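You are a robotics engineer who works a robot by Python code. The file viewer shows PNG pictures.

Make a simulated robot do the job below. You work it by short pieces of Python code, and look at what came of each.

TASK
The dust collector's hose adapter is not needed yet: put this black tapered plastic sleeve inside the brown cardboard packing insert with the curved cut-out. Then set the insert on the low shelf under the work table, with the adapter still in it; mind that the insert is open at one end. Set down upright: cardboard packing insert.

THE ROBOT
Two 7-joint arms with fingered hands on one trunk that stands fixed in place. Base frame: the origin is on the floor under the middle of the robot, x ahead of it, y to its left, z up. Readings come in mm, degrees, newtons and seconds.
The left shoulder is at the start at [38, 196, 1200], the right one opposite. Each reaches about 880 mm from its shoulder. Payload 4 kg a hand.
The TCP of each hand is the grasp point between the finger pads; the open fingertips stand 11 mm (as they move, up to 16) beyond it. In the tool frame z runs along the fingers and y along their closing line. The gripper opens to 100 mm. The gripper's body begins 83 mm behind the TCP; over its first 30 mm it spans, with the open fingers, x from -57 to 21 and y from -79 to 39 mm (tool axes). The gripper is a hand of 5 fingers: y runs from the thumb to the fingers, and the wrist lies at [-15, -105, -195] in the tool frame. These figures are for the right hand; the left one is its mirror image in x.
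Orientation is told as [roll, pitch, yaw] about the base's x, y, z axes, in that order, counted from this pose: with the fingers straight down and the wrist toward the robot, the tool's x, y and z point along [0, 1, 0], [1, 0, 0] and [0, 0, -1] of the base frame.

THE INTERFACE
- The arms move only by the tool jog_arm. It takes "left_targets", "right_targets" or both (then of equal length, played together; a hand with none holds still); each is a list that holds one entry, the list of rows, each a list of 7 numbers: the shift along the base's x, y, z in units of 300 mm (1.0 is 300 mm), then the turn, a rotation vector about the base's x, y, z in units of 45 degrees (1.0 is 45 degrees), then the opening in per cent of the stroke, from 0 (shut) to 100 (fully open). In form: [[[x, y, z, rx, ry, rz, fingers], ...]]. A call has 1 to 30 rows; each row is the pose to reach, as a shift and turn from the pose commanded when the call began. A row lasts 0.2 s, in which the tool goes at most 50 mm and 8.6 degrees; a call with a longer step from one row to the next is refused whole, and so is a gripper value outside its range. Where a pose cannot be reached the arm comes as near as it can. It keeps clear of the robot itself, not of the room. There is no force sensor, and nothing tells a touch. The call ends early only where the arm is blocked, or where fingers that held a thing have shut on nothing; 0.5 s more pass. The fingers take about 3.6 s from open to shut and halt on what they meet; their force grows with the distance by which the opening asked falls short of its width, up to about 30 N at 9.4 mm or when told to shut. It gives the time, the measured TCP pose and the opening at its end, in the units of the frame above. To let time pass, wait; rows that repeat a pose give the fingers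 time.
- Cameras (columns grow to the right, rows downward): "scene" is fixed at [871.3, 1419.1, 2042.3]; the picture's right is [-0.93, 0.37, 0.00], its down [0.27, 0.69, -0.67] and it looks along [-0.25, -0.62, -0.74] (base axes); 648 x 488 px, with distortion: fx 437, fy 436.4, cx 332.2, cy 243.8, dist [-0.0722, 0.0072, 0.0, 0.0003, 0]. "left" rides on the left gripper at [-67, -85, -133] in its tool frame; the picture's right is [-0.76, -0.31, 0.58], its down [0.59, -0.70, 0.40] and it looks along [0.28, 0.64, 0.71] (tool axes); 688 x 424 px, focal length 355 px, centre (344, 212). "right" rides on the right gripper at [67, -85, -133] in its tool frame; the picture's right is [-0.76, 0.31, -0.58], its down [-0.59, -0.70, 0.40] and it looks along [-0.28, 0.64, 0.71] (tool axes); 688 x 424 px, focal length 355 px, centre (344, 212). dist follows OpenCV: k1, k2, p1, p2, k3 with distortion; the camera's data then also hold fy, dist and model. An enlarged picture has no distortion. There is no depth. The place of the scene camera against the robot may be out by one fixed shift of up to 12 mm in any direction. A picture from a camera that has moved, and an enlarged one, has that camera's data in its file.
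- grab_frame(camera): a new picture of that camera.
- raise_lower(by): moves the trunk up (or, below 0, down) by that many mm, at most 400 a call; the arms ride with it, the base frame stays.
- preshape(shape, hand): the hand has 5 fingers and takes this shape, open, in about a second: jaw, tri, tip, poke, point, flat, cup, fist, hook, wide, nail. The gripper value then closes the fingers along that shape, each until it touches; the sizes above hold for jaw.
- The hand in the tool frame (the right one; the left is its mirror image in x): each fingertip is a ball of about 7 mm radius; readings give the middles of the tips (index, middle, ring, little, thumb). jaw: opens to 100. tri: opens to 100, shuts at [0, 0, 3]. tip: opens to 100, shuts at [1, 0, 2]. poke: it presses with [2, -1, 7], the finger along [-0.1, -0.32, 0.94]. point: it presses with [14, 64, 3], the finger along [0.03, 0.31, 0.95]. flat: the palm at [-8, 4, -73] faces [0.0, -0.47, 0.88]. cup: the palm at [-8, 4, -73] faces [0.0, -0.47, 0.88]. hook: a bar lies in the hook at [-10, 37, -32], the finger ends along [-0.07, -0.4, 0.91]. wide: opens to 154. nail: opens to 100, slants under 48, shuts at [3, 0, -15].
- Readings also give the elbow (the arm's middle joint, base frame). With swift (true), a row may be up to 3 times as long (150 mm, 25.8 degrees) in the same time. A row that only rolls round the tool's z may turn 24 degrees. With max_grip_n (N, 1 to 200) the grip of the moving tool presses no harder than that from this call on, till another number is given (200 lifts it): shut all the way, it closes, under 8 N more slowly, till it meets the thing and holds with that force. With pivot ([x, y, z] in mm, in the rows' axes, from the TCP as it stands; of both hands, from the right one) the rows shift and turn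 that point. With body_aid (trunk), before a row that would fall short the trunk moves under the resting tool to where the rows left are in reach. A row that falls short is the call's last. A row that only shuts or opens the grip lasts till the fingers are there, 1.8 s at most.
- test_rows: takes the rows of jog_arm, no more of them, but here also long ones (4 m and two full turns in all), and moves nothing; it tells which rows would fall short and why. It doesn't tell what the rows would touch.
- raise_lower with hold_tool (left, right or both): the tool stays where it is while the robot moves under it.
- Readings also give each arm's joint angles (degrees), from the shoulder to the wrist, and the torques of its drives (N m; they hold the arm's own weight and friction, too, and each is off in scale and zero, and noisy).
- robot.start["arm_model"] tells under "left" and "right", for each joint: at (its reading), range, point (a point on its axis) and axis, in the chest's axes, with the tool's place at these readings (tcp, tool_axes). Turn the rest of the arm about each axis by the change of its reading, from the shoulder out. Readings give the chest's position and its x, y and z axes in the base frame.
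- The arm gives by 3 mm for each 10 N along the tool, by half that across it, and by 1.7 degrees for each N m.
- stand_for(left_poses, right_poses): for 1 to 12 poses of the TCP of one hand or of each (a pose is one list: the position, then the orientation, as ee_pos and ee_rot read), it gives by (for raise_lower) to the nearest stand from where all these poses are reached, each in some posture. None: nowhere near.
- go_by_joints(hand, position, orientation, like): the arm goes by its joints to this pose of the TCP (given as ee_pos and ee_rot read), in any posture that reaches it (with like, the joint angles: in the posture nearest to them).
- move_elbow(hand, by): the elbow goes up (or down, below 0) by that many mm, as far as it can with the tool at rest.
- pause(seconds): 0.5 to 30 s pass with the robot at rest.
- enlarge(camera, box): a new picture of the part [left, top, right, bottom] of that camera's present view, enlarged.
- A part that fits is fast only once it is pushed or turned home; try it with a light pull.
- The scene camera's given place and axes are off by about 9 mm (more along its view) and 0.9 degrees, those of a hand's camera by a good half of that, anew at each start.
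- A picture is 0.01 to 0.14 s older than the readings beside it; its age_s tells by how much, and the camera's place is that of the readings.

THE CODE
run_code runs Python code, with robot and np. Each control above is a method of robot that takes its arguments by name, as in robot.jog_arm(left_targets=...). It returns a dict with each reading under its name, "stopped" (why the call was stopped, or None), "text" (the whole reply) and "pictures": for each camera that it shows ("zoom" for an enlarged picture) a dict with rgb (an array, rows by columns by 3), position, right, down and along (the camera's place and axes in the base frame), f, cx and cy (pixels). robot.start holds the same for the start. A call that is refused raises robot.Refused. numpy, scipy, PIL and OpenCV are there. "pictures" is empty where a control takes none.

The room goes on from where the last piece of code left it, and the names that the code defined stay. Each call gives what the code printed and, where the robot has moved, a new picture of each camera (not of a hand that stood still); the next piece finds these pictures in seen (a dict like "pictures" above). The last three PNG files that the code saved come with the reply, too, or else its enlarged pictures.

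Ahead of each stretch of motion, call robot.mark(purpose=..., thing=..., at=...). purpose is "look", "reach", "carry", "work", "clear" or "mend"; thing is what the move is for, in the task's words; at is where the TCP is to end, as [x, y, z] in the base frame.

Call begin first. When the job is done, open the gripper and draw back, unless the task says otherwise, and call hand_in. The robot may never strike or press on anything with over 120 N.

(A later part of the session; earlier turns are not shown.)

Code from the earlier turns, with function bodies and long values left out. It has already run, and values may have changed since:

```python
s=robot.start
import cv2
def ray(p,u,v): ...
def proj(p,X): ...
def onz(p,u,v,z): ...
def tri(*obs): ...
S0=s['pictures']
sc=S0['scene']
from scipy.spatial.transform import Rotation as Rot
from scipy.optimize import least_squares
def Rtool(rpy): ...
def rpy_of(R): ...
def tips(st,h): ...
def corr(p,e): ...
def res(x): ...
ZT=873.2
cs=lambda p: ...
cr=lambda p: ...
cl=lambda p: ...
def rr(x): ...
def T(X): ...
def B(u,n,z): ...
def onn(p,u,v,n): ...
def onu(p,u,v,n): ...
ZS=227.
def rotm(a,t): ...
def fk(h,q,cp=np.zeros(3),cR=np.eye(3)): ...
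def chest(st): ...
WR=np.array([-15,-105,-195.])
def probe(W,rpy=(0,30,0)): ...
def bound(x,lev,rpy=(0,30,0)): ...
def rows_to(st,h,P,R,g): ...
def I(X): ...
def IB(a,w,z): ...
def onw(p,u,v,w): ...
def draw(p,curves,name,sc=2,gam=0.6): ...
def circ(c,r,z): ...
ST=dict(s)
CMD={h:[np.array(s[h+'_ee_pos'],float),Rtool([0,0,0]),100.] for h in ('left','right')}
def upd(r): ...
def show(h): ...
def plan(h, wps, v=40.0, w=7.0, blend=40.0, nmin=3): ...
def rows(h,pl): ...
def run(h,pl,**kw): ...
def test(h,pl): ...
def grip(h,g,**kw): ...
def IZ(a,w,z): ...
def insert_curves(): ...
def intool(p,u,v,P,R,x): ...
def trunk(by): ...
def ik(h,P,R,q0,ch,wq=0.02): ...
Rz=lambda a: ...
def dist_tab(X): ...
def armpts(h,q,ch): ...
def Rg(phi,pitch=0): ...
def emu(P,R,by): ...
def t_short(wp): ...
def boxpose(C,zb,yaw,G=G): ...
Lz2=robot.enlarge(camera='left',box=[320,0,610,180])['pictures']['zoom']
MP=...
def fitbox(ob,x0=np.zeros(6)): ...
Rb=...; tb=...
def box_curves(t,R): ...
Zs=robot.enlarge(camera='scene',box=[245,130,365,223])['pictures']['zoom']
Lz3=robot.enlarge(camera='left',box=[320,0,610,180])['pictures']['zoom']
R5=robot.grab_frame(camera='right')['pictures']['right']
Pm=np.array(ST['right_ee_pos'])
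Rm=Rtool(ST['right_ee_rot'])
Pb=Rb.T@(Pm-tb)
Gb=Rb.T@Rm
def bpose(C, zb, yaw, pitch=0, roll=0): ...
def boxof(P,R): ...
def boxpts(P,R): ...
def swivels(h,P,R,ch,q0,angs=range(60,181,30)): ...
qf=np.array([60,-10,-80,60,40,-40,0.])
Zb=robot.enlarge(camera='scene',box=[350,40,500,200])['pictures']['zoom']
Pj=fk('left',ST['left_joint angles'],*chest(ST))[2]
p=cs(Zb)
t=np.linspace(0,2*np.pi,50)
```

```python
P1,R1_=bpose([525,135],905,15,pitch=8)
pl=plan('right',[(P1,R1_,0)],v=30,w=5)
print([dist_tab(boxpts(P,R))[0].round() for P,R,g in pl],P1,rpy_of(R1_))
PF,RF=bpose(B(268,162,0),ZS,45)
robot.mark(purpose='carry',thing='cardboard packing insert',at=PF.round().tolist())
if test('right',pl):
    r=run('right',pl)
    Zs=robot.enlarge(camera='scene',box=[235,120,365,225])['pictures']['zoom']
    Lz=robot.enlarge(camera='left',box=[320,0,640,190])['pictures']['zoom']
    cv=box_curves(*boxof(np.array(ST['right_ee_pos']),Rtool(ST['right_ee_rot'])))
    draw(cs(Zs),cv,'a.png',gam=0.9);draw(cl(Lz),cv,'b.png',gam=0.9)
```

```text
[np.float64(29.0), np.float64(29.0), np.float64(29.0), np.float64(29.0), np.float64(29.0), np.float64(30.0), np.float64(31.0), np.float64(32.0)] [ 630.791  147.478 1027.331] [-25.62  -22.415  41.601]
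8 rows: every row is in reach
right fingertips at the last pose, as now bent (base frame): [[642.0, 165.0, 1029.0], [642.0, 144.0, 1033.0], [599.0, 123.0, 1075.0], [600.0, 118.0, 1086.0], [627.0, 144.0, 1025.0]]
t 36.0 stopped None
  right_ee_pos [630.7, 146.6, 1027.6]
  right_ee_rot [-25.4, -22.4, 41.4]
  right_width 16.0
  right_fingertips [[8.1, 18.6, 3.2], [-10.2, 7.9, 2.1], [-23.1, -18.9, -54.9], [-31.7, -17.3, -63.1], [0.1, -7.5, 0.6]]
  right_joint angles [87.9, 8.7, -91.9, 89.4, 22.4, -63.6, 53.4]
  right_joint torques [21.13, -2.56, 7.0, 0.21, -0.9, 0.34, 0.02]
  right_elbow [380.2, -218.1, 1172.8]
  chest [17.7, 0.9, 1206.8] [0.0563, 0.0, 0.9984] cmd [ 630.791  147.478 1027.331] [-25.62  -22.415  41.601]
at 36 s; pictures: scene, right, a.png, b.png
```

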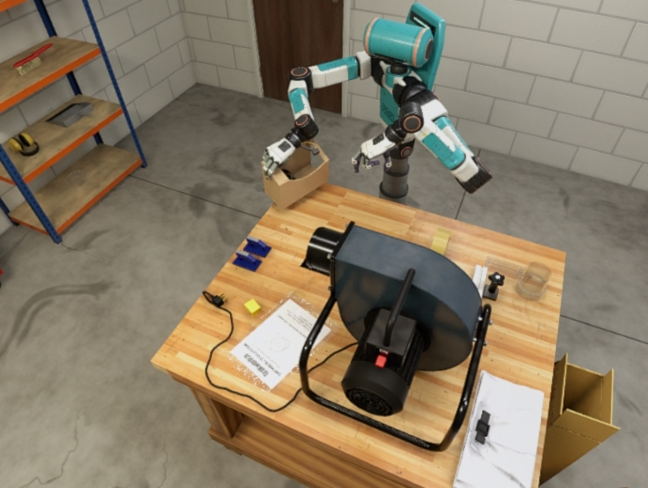

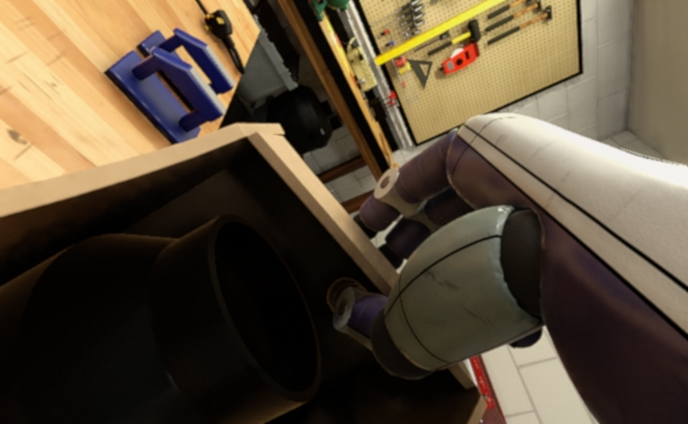

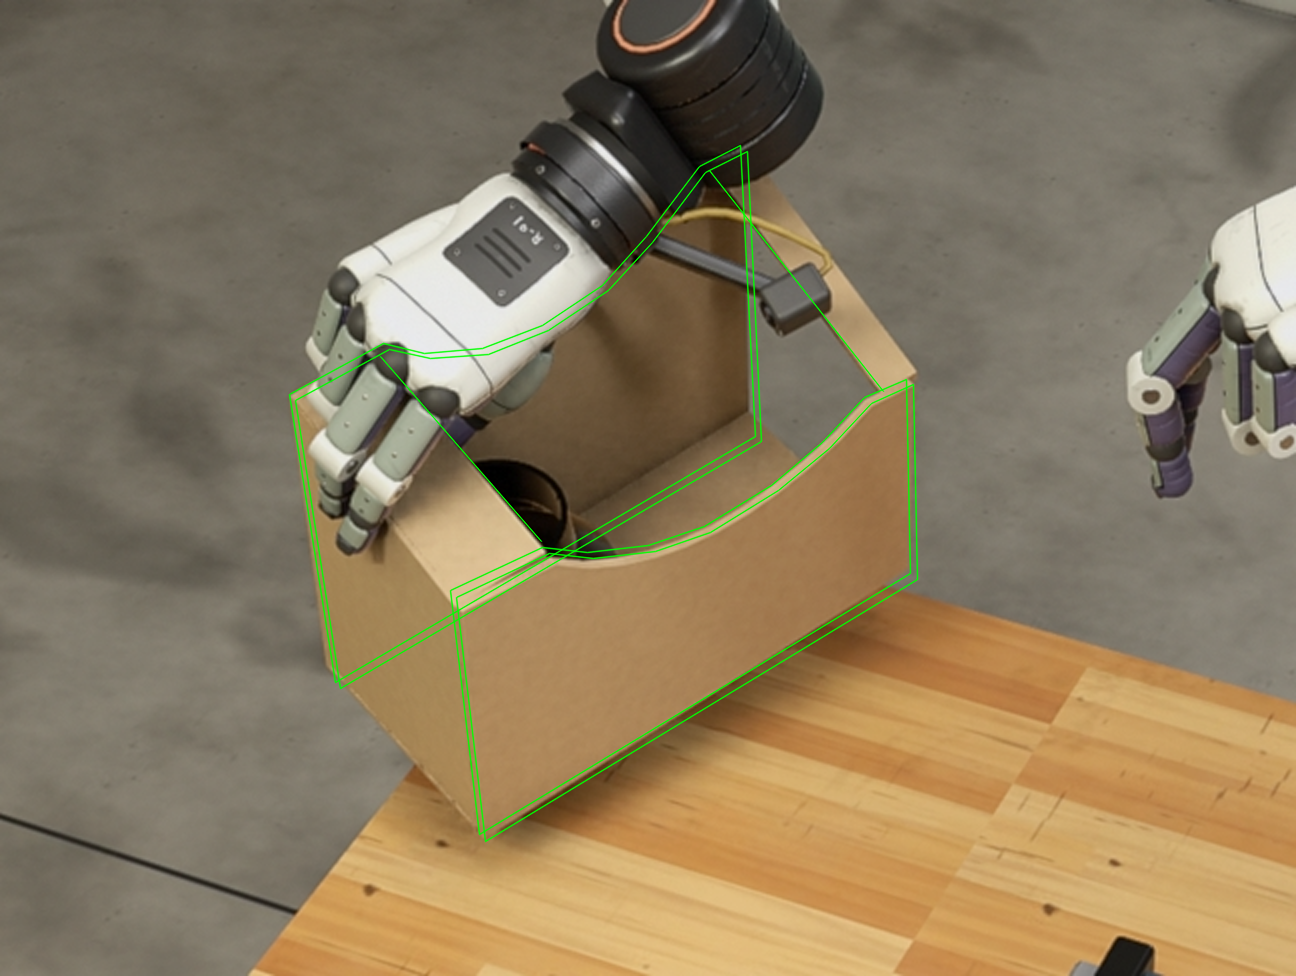

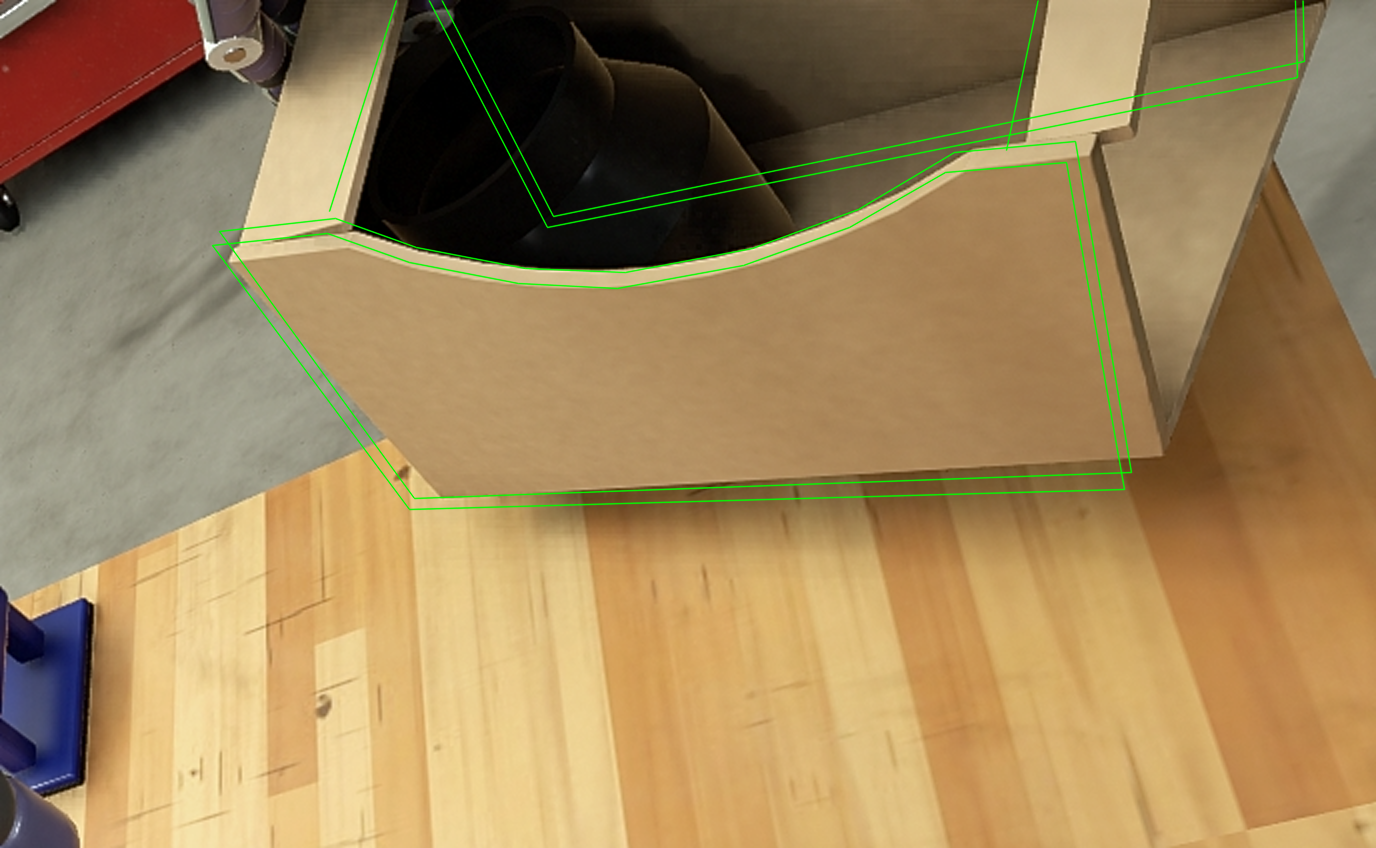

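```python
R6=seen['right'];a=cs(Zs);b=cl(Lz)
tb,Rb=fitbox([(a,'B',460/2,613/2),(a,'B0',483/2,833/2),(a,'D0',912/2,570/2),(a,'D',916/2,384/2),(a,'A',290/2,396/2),(a,'A0',327/2,664/2),(b,'B',230/2,261/2),(b,'B0',440/2,496/2),(b,'D0',1162/2,456/2),(b,'D',1090/2,154/2),(b,'N2',963/2,169/2)])
Pm=np.array(ST['right_ee_pos']);Rm=Rtool(ST['right_ee_rot'])
Pb=Rb.T@(Pm-tb);Gb=Rb.T@Rm;print('tcp',Pb,'wrist',Pb+Gb@WR);print('tips in box',((tips(ST,'right')-tb)@Rb).round(1))
def tl(wp):
    pl=plan('left',[(P,Rtool(r),80) for P,r in wp],v=45,w=8,blend=50)
    if len(pl)>30: return 'long',len(pl)
    return len(pl),robot.test_rows(left_targets=[rows('left',pl)])['text'].split('\n')[0][:140]
for ym in (45,70,90):
  for end in (([-90,340,700],[0,-20,20]),([-120,380,740],[0,-15,25]),([-70,320,660],[0,-25,15])):
    print(ym,end,tl([([120,640,1100],[0,0,ym*.6]),([-160,500,960],[0,0,ym]),([-160,430,860],[0,-5,ym*.8]),end]))
```

```text
box s,w,z,roll,pitch,yaw [-39.4   0.3  65.8  -4.1   9.3 -15.4] res [ 1. -2.  0.  1. -1. -2. -2. -0. -0. -1.  0.  0.  1.  0. -0.  1.  0. -0. -2.  1.  1.  0.]
tcp [202.356 -14.618 122.269] wrist [  3.377 -32.247 219.076]
tips in box [[216.9  -0.9 126.9]
 [211.5 -21.4 128.7]
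 [157.9 -32.8 162.2]
 [155.5 -38.6 172.5]
 [197.  -17.4 117.7]]
45 ([-90, 340, 700], [0, -20, 20]) (25, "left hand would fall short: row 21, 22, 23, 24, 25 (row 21: the arm would meet the robot's body; short by 42.0 mm and 5.0 degrees; another p")
45 ([-120, 380, 740], [0, -15, 25]) (24, "left hand would fall short: row 21, 22, 23, 24 (row 21: the arm would meet the robot's body; short by 21.0 mm and 2.0 degrees; another postu")
45 ([-70, 320, 660], [0, -25, 15]) (26, "left hand would fall short: row 20, 21, 22, 23, 24, 25, 26 (row 20: the arm would meet the robot's body; short by 4.0 mm and 0.0 degrees; an")
70 ([-90, 340, 700], [0, -20, 20]) (26, "left hand would fall short: row 21, 22, 23, 24, 25, 26 (row 21: the arm would meet the robot's body; short by 14.0 mm and 3.0 degrees; anoth")
70 ([-120, 380, 740], [0, -15, 25]) (25, "left hand would fall short: row 22, 23, 24, 25 (row 22: the arm would meet the robot's body; short by 22.0 mm and 5.0 degrees; another postu")
70 ([-70, 320, 660], [0, -25, 15]) (27, "left hand would fall short: row 21, 22, 23, 24, 25, 26, 27 (row 21: the arm would meet the robot's body; short by 13.0 mm and 2.0 degrees; a")
90 ([-90, 340, 700], [0, -20, 20]) (29, "left hand would fall short: row 22, 23, 24, 25, 26, 27, 28, 29 (row 22: the arm would meet the robot's body; short by 29.0 mm and 7.0 degree")
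90 ([-120, 380, 740], [0, -15, 25]) (28, "left hand would fall short: row 22, 23, 24, 25, 26, 27, 28 (row 22: the arm would meet the robot's body; short by 26.0 mm and 7.0 degrees; a")
90 ([-70, 320, 660], [0, -25, 15]) (30, "left hand would fall short: row 22, 23, 24, 25, 26, 27, 28, 29, 30 (row 22: the arm would meet the robot's body; short by 27.0 mm and 6.0 de")
at 36 s; pictures: scene
```

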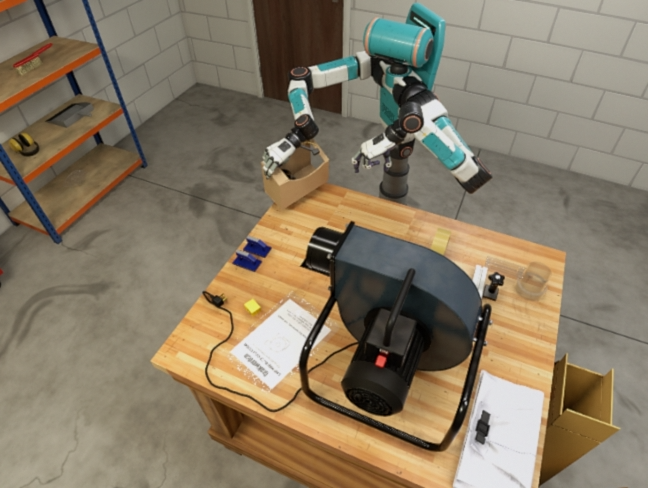

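```python
for ym in (45,65):
  for end in (([-190,460,740],[0,-10,30]),([-190,460,700],[0,-20,20]),([-170,440,760],[0,-15,40]),([-220,490,760],[0,-20,20]),([-230,500,800],[0,-20,15]),([-150,420,700],[0,-15,40])):
    print(ym,end,tl([([120,640,1110],[0,0,ym*.6]),([-210,520,980],[0,0,ym]),end]))
ql=np.array([-50,30,-30,90,30,-60,0.])
for by in (0,-325):
    swivels('left',np.array([-190,460,740+by]),Rtool([0,-15,30]),trunk(by),ql,angs=range(60,301,30))
print('items',[T(onz(cs(sc),u,v,ZT)).round(0) for u,v in [(438,254),(495,297),(528,296)]],[T(onn(cs(sc),441,232,n)).round(0) for n in (100,150,200)],[T(onn(cs(sc),498,276,n)).round(0) for n in (200,250,300)],[T(onn(cs(sc),540,262,n)).round(0) for n in (150,200,250)])
Zi=robot.enlarge(camera='scene',box=[410,205,580,330])['pictures']['zoom']
```

```text
45 ([-190, 460, 740], [0, -10, 30]) (24, 'every row is in reach')
45 ([-190, 460, 700], [0, -20, 20]) (25, 'every row is in reach')
45 ([-170, 440, 760], [0, -15, 40]) (24, 'every row is in reach')
45 ([-220, 490, 760], [0, -20, 20]) (23, 'every row is in reach')
45 ([-230, 500, 800], [0, -20, 15]) (23, 'every row is in reach')
45 ([-150, 420, 700], [0, -15, 40]) (25, 'every row is in reach')
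65 ([-190, 460, 740], [0, -10, 30]) (24, 'every row is in reach')
65 ([-190, 460, 700], [0, -20, 20]) (25, 'every row is in reach')
65 ([-170, 440, 760], [0, -15, 40]) (24, 'every row is in reach')
65 ([-220, 490, 760], [0, -20, 20]) (25, 'every row is in reach')
65 ([-230, 500, 800], [0, -20, 15]) (25, 'every row is in reach')
65 ([-150, 420, 700], [0, -15, 40]) (25, 'every row is in reach')
  D 514 wrist [ 862. -291.  901.]
    60 [ -78.   -7.   47.   89.  155.  -45. -118.] 0.1 elbow [ 682. -426. 1126.] clear [249. 271. 540. 694.]
    90 [-80. -12.  38. 112.  34.  -0.  -2.] 108.3 elbow [ 616. -436. 1041.] clear [211. 233. 540. 677.]
    120 [-73. -17.  41. 110.  18.  -0.   8.] 137.9 elbow [ 565. -392.  956.] clear [210. 231. 540. 660.]
    150 [-69. -18.  44. 108.  10.  -0.  14.] 171.3 elbow [ 544. -307.  894.] clear [203. 223. 540. 642.]
    180 [  -7.    6.  152.   89.   52. -121. -101.] 0.1 elbow [ 558. -202.  871.] clear [201. 225. 480. 681.]
    210 [  -1.   25. -187.   89.   17. -134.  236.] 0.1 elbow [ 603. -106.  894.] clear [108. 140. 484. 675.]
    240 [  -3.   45. -164.   89.  -24. -132.  207.] 0.1 elbow [667. -45. 956.] clear [ 94. 140. 517. 694.]
    270 [ -22.   62. -126.   89.  -57. -118.  187.] 0.1 elbow [ 733.  -35. 1041.] clear [155. 200. 540. 694.]
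    300 [-66.  63. -64.  89. -80. -98. 178.] 0.1 elbow [ 783.  -79. 1126.] clear [225. 268. 540. 694.]
  D 585 wrist [ 862. -291.  576.]
    60 [-70.  -5.  35. 105.  59.  -0. -20.] 124.5 elbow [ 627. -343.  785.] clear [107. 134. 307. 380.]
    90 [-65. -10.  38. 104.  46.  -0. -12.] 137.1 elbow [ 583. -348.  718.] clear [107. 134. 307. 372.]
    120 [-61. -12.  40. 103.  37.  -0.  -6.] 156.5 elbow [ 554. -314.  651.] clear [107. 134. 307. 361.]
    150 [-59. -12.  41. 101.  34.  -0.  -4.] 178.7 elbow [ 547. -251.  602.] clear [107. 134. 307. 348.]
    180 [-60.  -7.  39.  99.  40.  -0.  -6.] 198.1 elbow [ 566. -174.  584.] clear [107. 134. 307. 339.]
    210 [  -2.   26. -176.   67.   12. -129.  231.] 0.1 elbow [ 604. -106.  602.] clear [103. 120. 307. 391.]
    240 [  -7.   41. -147.   67.  -26. -127.  210.] 0.1 elbow [652. -63. 651.] clear [ 89.  93. 307. 413.]
    270 [ -25.   51. -109.   67.  -58. -116.  195.] 0.1 elbow [697. -59. 718.] clear [ 82.  79. 307. 414.]
    300 [ -50.   50.  -64.   67.  -85. -100.  189.] 0.1 elbow [726. -92. 785.] clear [ 94. 113. 307. 414.]
items [array([670., 200., 873.]), array([892., 309., 873.]), array([994., 260., 873.])] [array([653., 100., 884.]), array([657., 150., 933.]), array([660., 200., 983.])] [array([888., 200., 857.]), array([881., 250., 912.]), array([874., 300., 967.])] [array([1001.,  150.,  932.]), array([990., 200., 981.]), array([ 978.,  250., 1030.])]
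at 36 s; pictures: scene, 847_zoom.png
```

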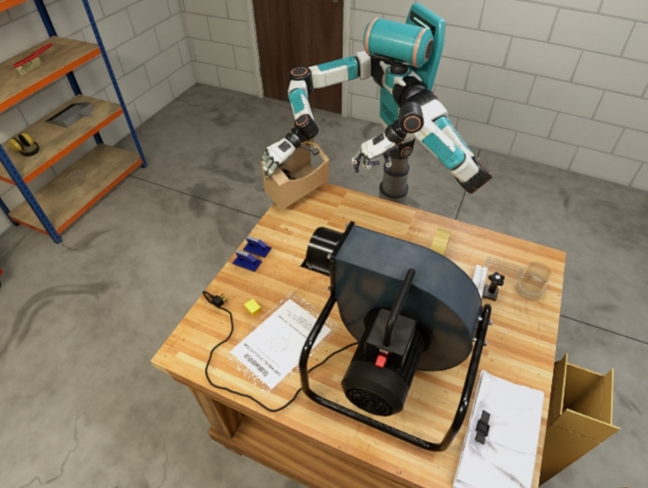

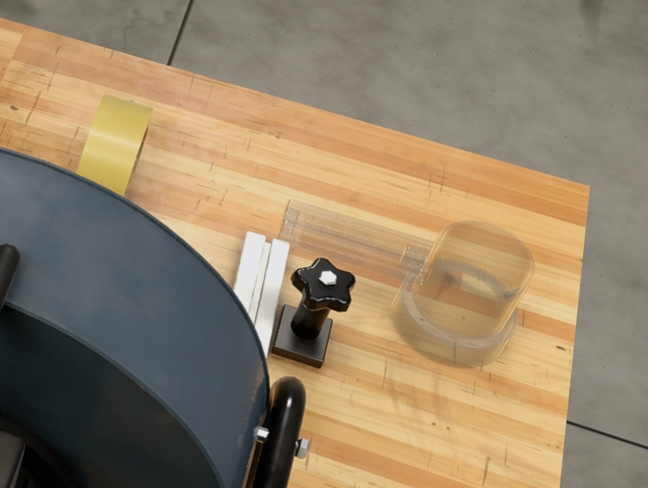

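```python
def camof(h,P,R):
    p=S0[h];R_=Rtool(s[h+'_ee_rot']);M=R@R_.T
    return dict(position=np.array(P)+M@(p['position']-np.array(s[h+'_ee_pos'])),right=M@p['right'],down=M@p['down'],along=M@p['along'],f=p['f'],cx=344,cy=212)
for end in (([-190,460,760],[0,-20,20]),([-190,460,760],[0,-30,15]),([-220,490,780],[0,-25,15]),([-230,500,800],[0,-20,15]),([-230,500,800],[0,-30,15]),([-210,480,780],[0,-30,20])):
    c=camof('left',np.array(end[0])-[0,0,325],Rtool(end[1]))
    print(end,T(c['position']).round(0),proj(c,[B(268,50,227),B(268,273,227),B(268,250,380),B(268,30,380),B(127,40,450),B(100,-120,300)]).round(0).tolist(),tl([([120,640,1110],[0,0,27]),([-215,520,990],[0,0,45]),end]))
BY=-325
PF,RF=bpose(B(272,162,0),ZS,45)
swivels('right',PF,RF,trunk(BY),np.array([60,-20,-110,50,-50,-40,100.]),angs=(80,100,120,150))
for c2 in ((-90,-110),(-30,-135),(40,-140)):
    W1=[bpose(B(-160,70,0),912,30,pitch=8),bpose(B(-160,0,0),720,38,pitch=8),bpose(B(*c2,0),595,45,pitch=8)]
    wp=W1+[emu(*bpose(B(*c2,0),595+b,45,pitch=8),b) for b in (-100,-200,BY)]
    wp+=[emu(*x,BY) for x in [bpose(B(205,-105,0),262,45,pitch=5),bpose(B(268,0,0),252,45,pitch=3),bpose(B(272,162,0),245,45,pitch=1),(PF,RF)]]
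    print(c2,t_short(wp))
    pl=plan('right',[(P,R,0) for P,R in W1],v=32,w=5,blend=60)
    print(len(pl),[int(dist_tab(boxpts(P,R)).min()) for P,R,g in pl],[int(dist_tab(P+R@np.array([0,35,-40])).min()) for P,R,g in pl])
```

```text
([-190, 460, 760], [0, -20, 20]) [ 800. -289.  532.] [[638.0, 1.0], [507.0, 35.0], [478.0, -44.0], [621.0, -123.0], [665.0, -266.0], [932.0, -253.0]] (24, 'every row is in reach')
([-190, 460, 760], [0, -30, 15]) [ 820. -302.  509.] [[631.0, 64.0], [511.0, 99.0], [480.0, 32.0], [600.0, -38.0], [624.0, -139.0], [857.0, -141.0]] (24, 'every row is in reach')
([-220, 490, 780], [0, -25, 15]) [ 859. -296.  541.] [[631.0, 35.0], [510.0, 71.0], [482.0, 2.0], [608.0, -68.0], [632.0, -174.0], [854.0, -169.0]] (23, 'every row is in reach')
([-230, 500, 800], [0, -20, 15]) [ 869. -289.  572.] [[621.0, 17.0], [501.0, 50.0], [475.0, -20.0], [604.0, -87.0], [630.0, -201.0], [841.0, -185.0]] (23, 'every row is in reach')
([-230, 500, 800], [0, -30, 15]) [ 877. -302.  549.] [[660.0, 62.0], [536.0, 97.0], [508.0, 31.0], [634.0, -35.0], [655.0, -131.0], [883.0, -131.0]] (24, 'every row is in reach')
([-210, 480, 780], [0, -30, 20]) [ 835. -302.  529.] [[693.0, 44.0], [555.0, 80.0], [526.0, 9.0], [668.0, -67.0], [703.0, -184.0], [989.0, -194.0]] (23, 'every row is in reach')
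  D 625 wrist [240.  53. 446.]
    80 [  72.  -25. -138.   49.  -33.  -47.  111.] 0.1 elbow [  80. -113.  665.] clear [202. 137.  61. 204.]
    100 [  65.  -20. -123.   49.  -45.  -42.  101.] 0.1 elbow [  73. -139.  637.] clear [237. 172.  68. 204.]
    120 [  57.  -17. -107.   49.  -56.  -35.   92.] 0.1 elbow [  79. -166.  611.] clear [270. 206.  77. 204.]
    150 [ 45. -16. -83.  49. -73. -23.  81.] 0.1 elbow [ 110. -204.  581.] clear [308. 242.  92. 204.]
(-90, -110) every row is in reach
22 [25, 26, 28, 33, 45, 59, 71, 78, 82, 84, 86, 90, 98, 93, 90, 84, 79, 79, 70, 57, 50, 49] [201, 202, 206, 214, 225, 240, 253, 257, 252, 238, 219, 201, 186, 173, 161, 150, 137, 124, 113, 107, 105, 102]
(-30, -135) every row is in reach
23 [25, 26, 28, 34, 47, 61, 72, 79, 82, 84, 87, 92, 96, 91, 84, 73, 61, 57, 40, 23, 29, 40, 45] [201, 202, 206, 214, 227, 242, 254, 257, 250, 234, 214, 197, 182, 168, 153, 137, 118, 99, 81, 68, 63, 58, 57]
(40, -140) every row is in reach
25 [25, 26, 28, 33, 46, 60, 71, 78, 82, 84, 87, 91, 97, 90, 82, 69, 51, 39, 26, 4, 4, 20, 36, 46, 49] [201, 202, 206, 214, 226, 241, 253, 257, 252, 237, 217, 199, 185, 170, 154, 136, 114, 90, 67, 45, 33, 22, 32, 41, 45]
at 36 s; pictures: scene
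```

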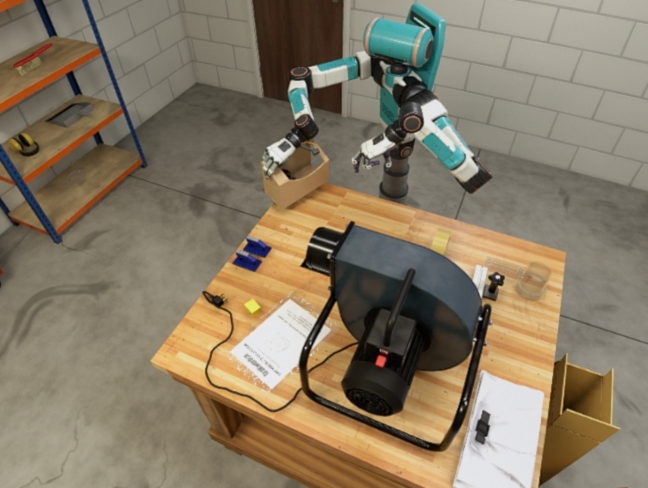

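```python
for end in (([-220,490,780],[-15,-30,15]),([-220,490,780],[-25,-25,20]),([-220,490,780],[-25,-30,25]),([-200,470,770],[-30,-25,25]),([-220,490,780],[0,-35,0]),([-200,470,770],[-25,-25,15])):
    c=camof('left',np.array(end[0])-[0,0,325],Rtool(end[1]))
    print(end,T(c['position']).round(0),proj(c,[B(268,50,227),B(268,273,227),B(268,250,380),B(268,30,380),B(127,40,450),B(100,-120,300)]).round(0).tolist(),tl([([120,640,1110],[0,0,27]),([-215,520,990],[-8,-5,40]),end]))
```

```text
([-220, 490, 780], [-15, -30, 15]) [ 898. -289.  540.] [[579.0, 142.0], [477.0, 152.0], [461.0, 88.0], [570.0, 57.0], [592.0, -14.0], [741.0, 32.0]] (23, 'every row is in reach')
([-220, 490, 780], [-25, -25, 20]) [ 906. -276.  555.] [[559.0, 161.0], [460.0, 153.0], [457.0, 89.0], [566.0, 77.0], [598.0, 11.0], [720.0, 82.0]] (23, 'every row is in reach')
([-220, 490, 780], [-25, -30, 25]) [ 897. -288.  542.] [[603.0, 179.0], [497.0, 171.0], [493.0, 105.0], [610.0, 91.0], [646.0, 23.0], [792.0, 95.0]] (23, 'every row is in reach')
([-200, 470, 770], [-30, -25, 25]) [ 878. -275.  545.] [[561.0, 182.0], [463.0, 166.0], [464.0, 99.0], [576.0, 97.0], [616.0, 32.0], [736.0, 117.0]] (23, 'every row is in reach')
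([-220, 490, 780], [0, -35, 0]) [ 906. -298.  516.] [[560.0, 129.0], [466.0, 164.0], [435.0, 109.0], [526.0, 55.0], [528.0, -8.0], [676.0, -3.0]] (24, 'every row is in reach')
([-200, 470, 770], [-25, -25, 15]) [ 889. -270.  545.] [[520.0, 165.0], [426.0, 160.0], [419.0, 96.0], [522.0, 83.0], [549.0, 20.0], [662.0, 87.0]] (23, 'every row is in reach')
at 36 s; pictures: scene
```

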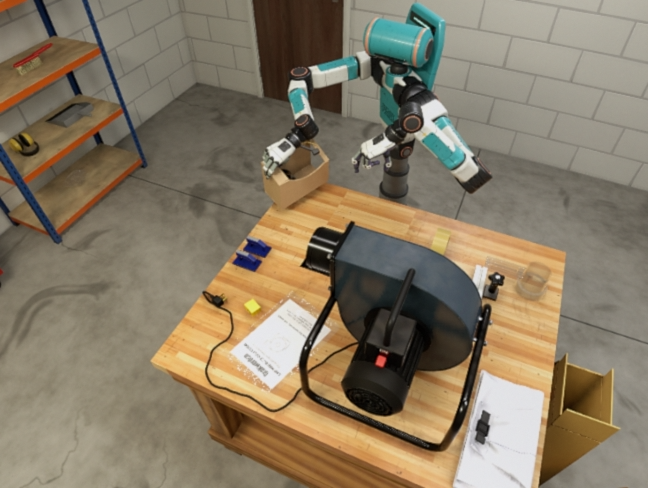

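```python
WL=[([120,640,1110],[0,0,27]),([-215,520,990],[-8,-5,40]),([-205,470,770],[-28,-29,17])]
pL=plan('left',[(P,Rtool(r),80) for P,r in WL],v=45,w=8,blend=50,nmin=24)
W1=[bpose(B(-160,70,0),915,30,pitch=8),bpose(B(-160,0,0),720,38,pitch=8),bpose(B(-90,-120,0),610,45,pitch=8)]
pR=plan('right',[(P,R,0) for P,R in W1],v=32,w=5,blend=60,nmin=len(pL))
print(len(pL),len(pR),[int(dist_tab(P+np.array(ST['left_fingertips'])@R.T).min()) for P,R,g in pL])
t=robot.test_rows(left_targets=[rows('left',pL)],right_targets=[rows('right',pR)])['text'];print(t)
if t.startswith('every row'):
    r=upd(robot.jog_arm(left_targets=[rows('left',pL)],right_targets=[rows('right',pR)]))
    CMD['left']=list(pL[-1]);CMD['right']=list(pR[-1]);print(r['text'])
    print(CMD['right'][0],CMD['left'][0],T(ST['left_elbow']),T(ST['right_elbow']))
```

```text
24 24 [280, 276, 270, 263, 257, 250, 243, 237, 227, 215, 201, 186, 172, 161, 147, 136, 130, 118, 99, 91, 95, 103, 113, 118]
every row is in reach
left fingertips at the last pose, as now bent (base frame): [[-165.0, 472.0, 795.0], [-164.0, 488.0, 786.0], [-242.0, 500.0, 784.0], [-246.0, 511.0, 787.0], [-243.0, 456.0, 745.0]]
right fingertips at the last pose, as now bent (base frame): [[551.0, -71.0, 736.0], [562.0, -88.0, 739.0], [536.0, -131.0, 780.0], [540.0, -135.0, 790.0], [549.0, -96.0, 730.0]]
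time_s: 41.2
left_ee_pos: [-207.3, 467.9, 771.2]
left_ee_rot: [-27.6, -29.2, 16.9]
left_width: 75.5
left_shape: tri
left_fingertips: [[-9.0, 46.9, 1.5], [9.4, 46.8, 4.4], [23.1, -16.4, -40.7], [33.0, -16.1, -49.3], [0.3, -48.1, 3.0]]
left_joint angles: [-48.7, 11.1, 90.7, 39.5, 112.4, -115.5, -102.5]
left_joint torques: [-15.14, 5.3, 4.25, 3.47, 0.86, -0.61, 0.04]
left_elbow: [-220.6, 290.2, 999.7]
right_ee_pos: [549.0, -90.9, 735.7]
right_ee_rot: [-22.0, -25.3, 69.0]
right_width: 14.9
right_shape: tri
right_fingertips: [[6.7, 16.1, 2.7], [-10.8, 7.0, 2.5], [-23.1, -18.9, -54.9], [-31.7, -17.3, -63.1], [0.1, -7.5, 0.6]]
right_joint angles: [49.5, 44.7, -86.3, 85.6, 35.4, 4.3, 0.7]
right_joint torques: [16.12, 3.58, 5.54, 4.72, 0.12, 1.13, 0.04]
right_elbow: [231.3, -414.3, 1020.3]
left joints allow a turn about the tool's z of: [10.0, -280.0]
right joints allow a turn about the tool's z of: [70.0, -250.0]
trunk travel left (down, up): [-403.0, 343.0]
chest position: [17.2, -0.4, 1205.6]
chest axes: [[0.9984, 0.0002, -0.0568], [-0.0002, 1.0, 0.0], [0.0568, 0.0, 0.9984]]
[550.425 -90.526 734.008] [-205.  470.  770.] [ 709.794 -289.49   999.7  ] [-107.904 -468.105 1020.3  ]
at 41 s; pictures: scene, right, left
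```

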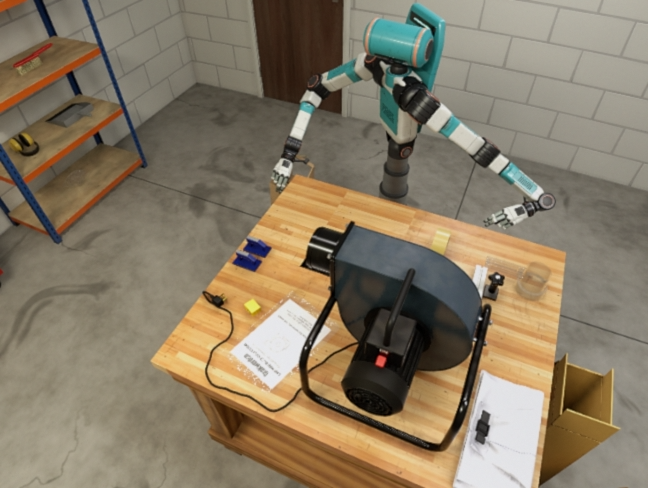

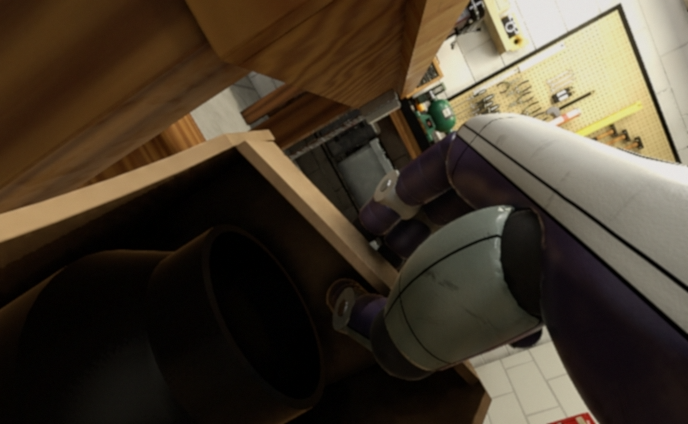

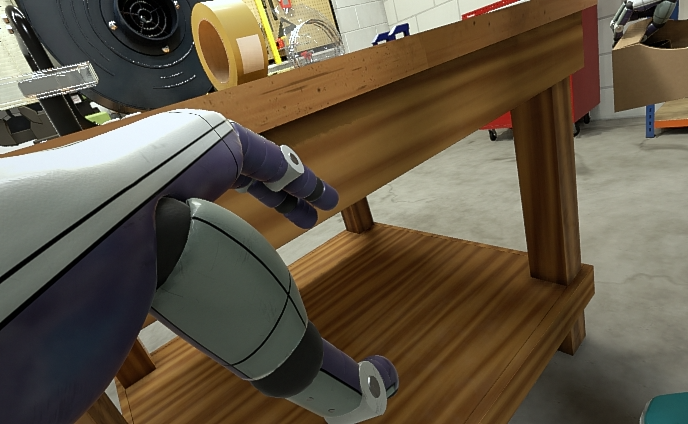

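```python
L5=seen['left'];R7=seen['right']
def seg(a,b,n=12): return np.linspace(B(*a),B(*b),n)
def table_curves():
    return [seg((0,0,873),(700,0,873)),seg((0,0,832),(700,0,832)),seg((17,20,722),(700,20,722)),seg((17,20,227),(700,20,227)),seg((17,20,227),(17,935,227)),seg((127,40,227),(127,40,722)),seg((38,40,227),(38,40,722)),seg((127,129,227),(127,129,722)),seg((127,40,227),(127,129,227))]
def curbox(): return box_curves(*boxof(np.array(ST['right_ee_pos']),Rtool(ST['right_ee_rot'])))
draw(cl(L5),table_curves()+curbox(),'a.png',gam=0.8)
for z in (0,100,200): print([onz(cl(L5),u,v,z).round(0) for u,v in [(645,400),(640,420),(685,393)]])
```

```text
[array([273.,  31.,   0.]), array([229.,  67.,   0.]), array([278., -52.,   0.])]
[array([200.,  77., 100.]), array([161., 109., 100.]), array([205.,   4., 100.])]
[array([127., 123., 200.]), array([ 93., 151., 200.]), array([131.,  60., 200.])]
at 41 s; pictures: a.png
```

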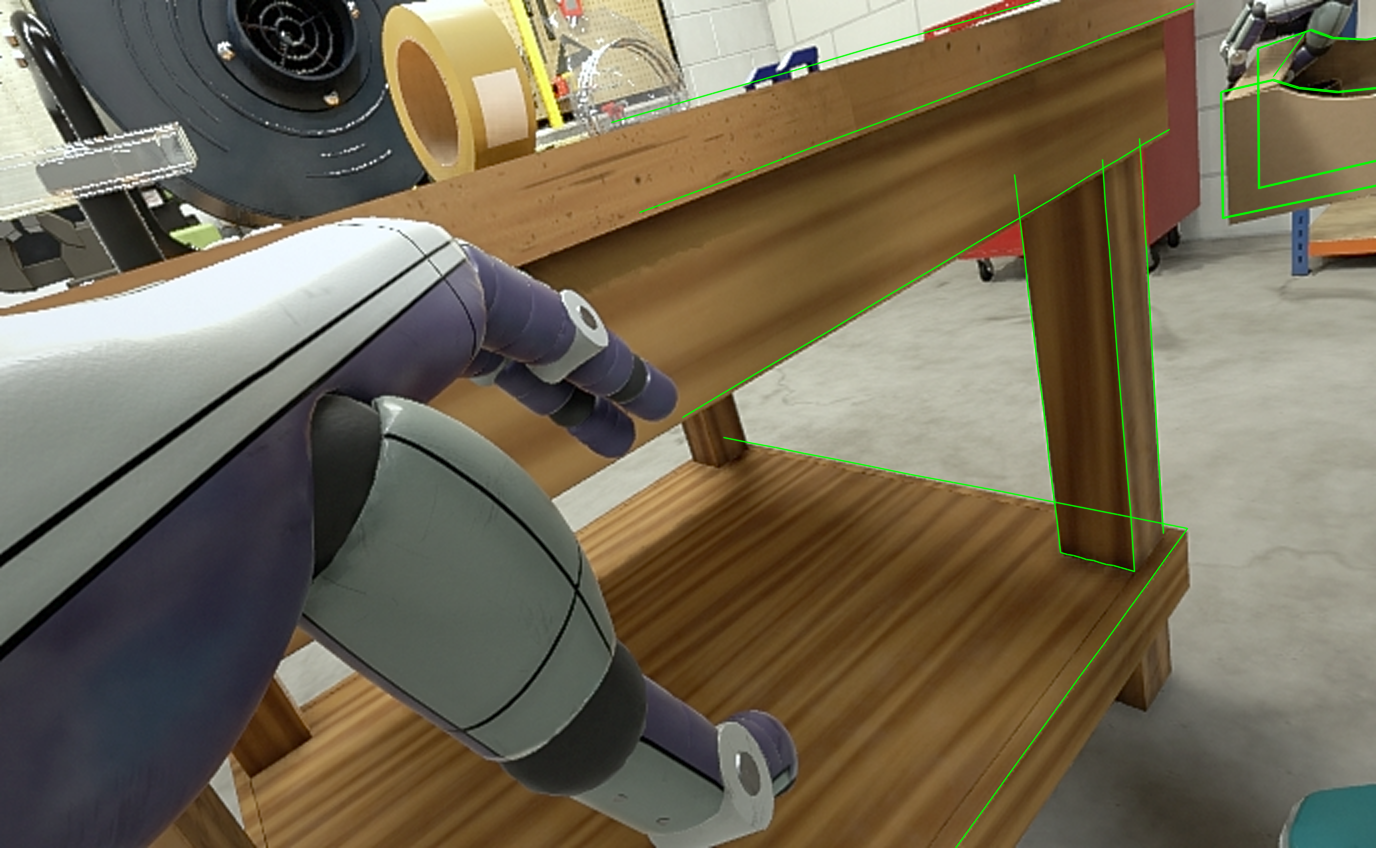

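```python
r=upd(robot.raise_lower(by=-300));print(r['text'])
for h in ('left','right'):
    Pj=fk(h,ST[h+'_joint angles'],*chest(ST))[2];print(h,Pj[1],T(Pj[[1,3,5]]).round(0),dist_tab(armpts(h,ST[h+'_joint angles'],chest(ST))))
```

```text
time_s: 45.3
left_ee_pos: [-227.9, 469.3, 527.9]
left_ee_rot: [-24.5, -18.3, 15.7]
left_width: 75.5
left_shape: tri
left_fingertips: [[-9.0, 46.9, 1.5], [9.4, 46.8, 4.4], [23.1, -16.4, -40.7], [33.0, -16.1, -49.3], [0.3, -48.1, 3.0]]
left_joint angles: [-50.0, 18.5, 70.9, 24.1, 129.4, -115.5, -113.5]
left_joint torques: [-17.81, 3.51, 3.48, -0.13, 0.55, -0.72, -0.03]
left_elbow: [-173.2, 331.5, 779.8]
right_ee_pos: [552.0, -90.8, 435.5]
right_ee_rot: [-22.3, -25.2, 69.3]
right_width: 14.9
right_shape: tri
right_fingertips: [[6.7, 16.1, 2.7], [-10.8, 7.0, 2.5], [-23.1, -18.9, -54.9], [-31.7, -17.3, -63.1], [0.1, -7.5, 0.6]]
right_joint angles: [46.5, 51.0, -69.1, 101.5, 17.9, -3.6, 6.9]
right_joint torques: [12.27, 4.96, 4.44, 5.2, 0.08, 1.23, -0.03]
right_elbow: [236.5, -444.6, 692.2]
trunk travel left (down, up): [-103.0, 643.0]
chest position: [98.9, -1.2, 906.5]
chest axes: [[0.9438, -0.0001, -0.3305], [0.0001, 1.0, -0.0001], [0.3305, 0.0, 0.9438]]
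the left hand was carried 22.0 mm aside
left [117.513 194.798 900.291] [[ 403. -118.  900.]
 [ 706. -228.  779.]
 [ 999. -257.  658.]] [120.941 153.854 325.425 472.935]
right [ 117.383 -197.602  900.322] [[ 126. -395.  900.]
 [-134. -488.  694.]
 [-123. -199.  560.]] [351.251 285.026 245.512 378.176]
at 45 s; pictures: scene, right, left
```

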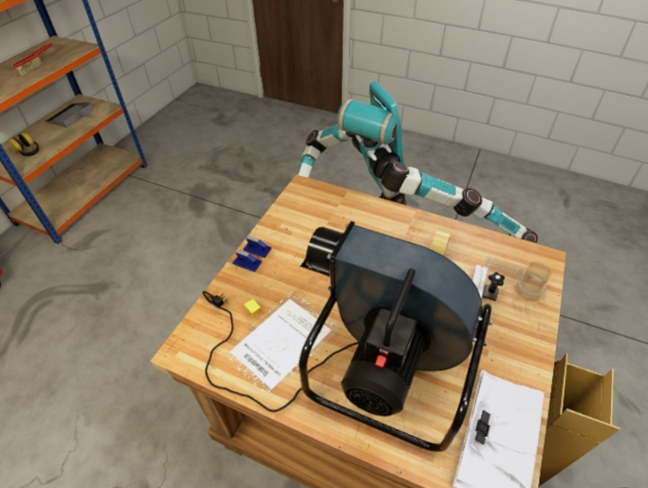

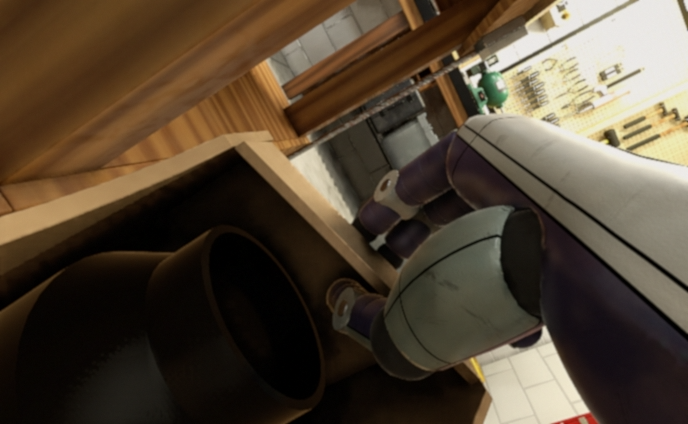

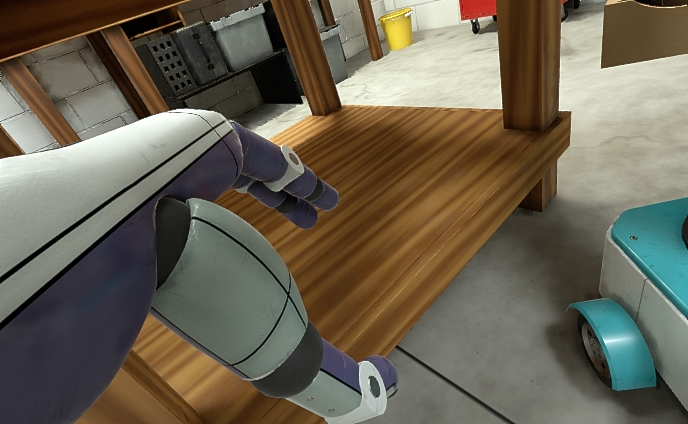

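```python
L6=seen['left'];R8=seen['right']
print(tri((cl(L5),650,397),(cl(L6),626,211)),tri((cl(L5),641,418),(cl(L6),608,232)))
for z in (200,250,300): print([onz(cl(L6),u,v,z).round(0) for u,v in [(626,211),(608,232),(686,198),(686,312)]])
Lz=robot.enlarge(camera='left',box=[570,0,688,75])['pictures']['zoom']
draw(cl(Lz),curbox(),'a.png',gam=0.8)
draw(cr(R8),[],'b.png',gam=0.6);draw(cr(R6),[],'c.png',gam=0.6)
print(robot.test_rows(right_targets=[[[0,0,0,0,0,0,0]]])['text']);print(tips(ST,'right'))
```

```text
(array([104.2, 126.3, 234.1]), [3.2, 3.2]) (array([ 88.5, 153.2, 212.1]), [0.4, 0.4])
[array([140.,  98., 200.]), array([101., 146., 200.]), array([142.,  11., 200.]), array([-56., 145., 200.])]
[array([ 84., 136., 250.]), array([ 50., 178., 250.]), array([ 86.,  59., 250.]), array([-90., 177., 250.])]
[array([ 28., 173., 300.]), array([ -2., 210., 300.]), array([ 29., 106., 300.]), array([-124.,  209.,  300.])]
every row is in reach
right fingertips at the last pose, as now bent (base frame): [[551.0, -73.0, 436.0], [562.0, -89.0, 439.0], [536.0, -131.0, 480.0], [540.0, -135.0, 490.0], [549.0, -96.0, 430.0]]
[[ 553.068  -73.336  437.794]
 [ 564.205  -89.453  440.096]
 [ 537.497 -130.71   481.344]
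 [ 540.908 -135.39   491.842]
 [ 549.817  -96.96   431.77 ]]
at 45 s; pictures: scene, a.png, b.png, c.png
```

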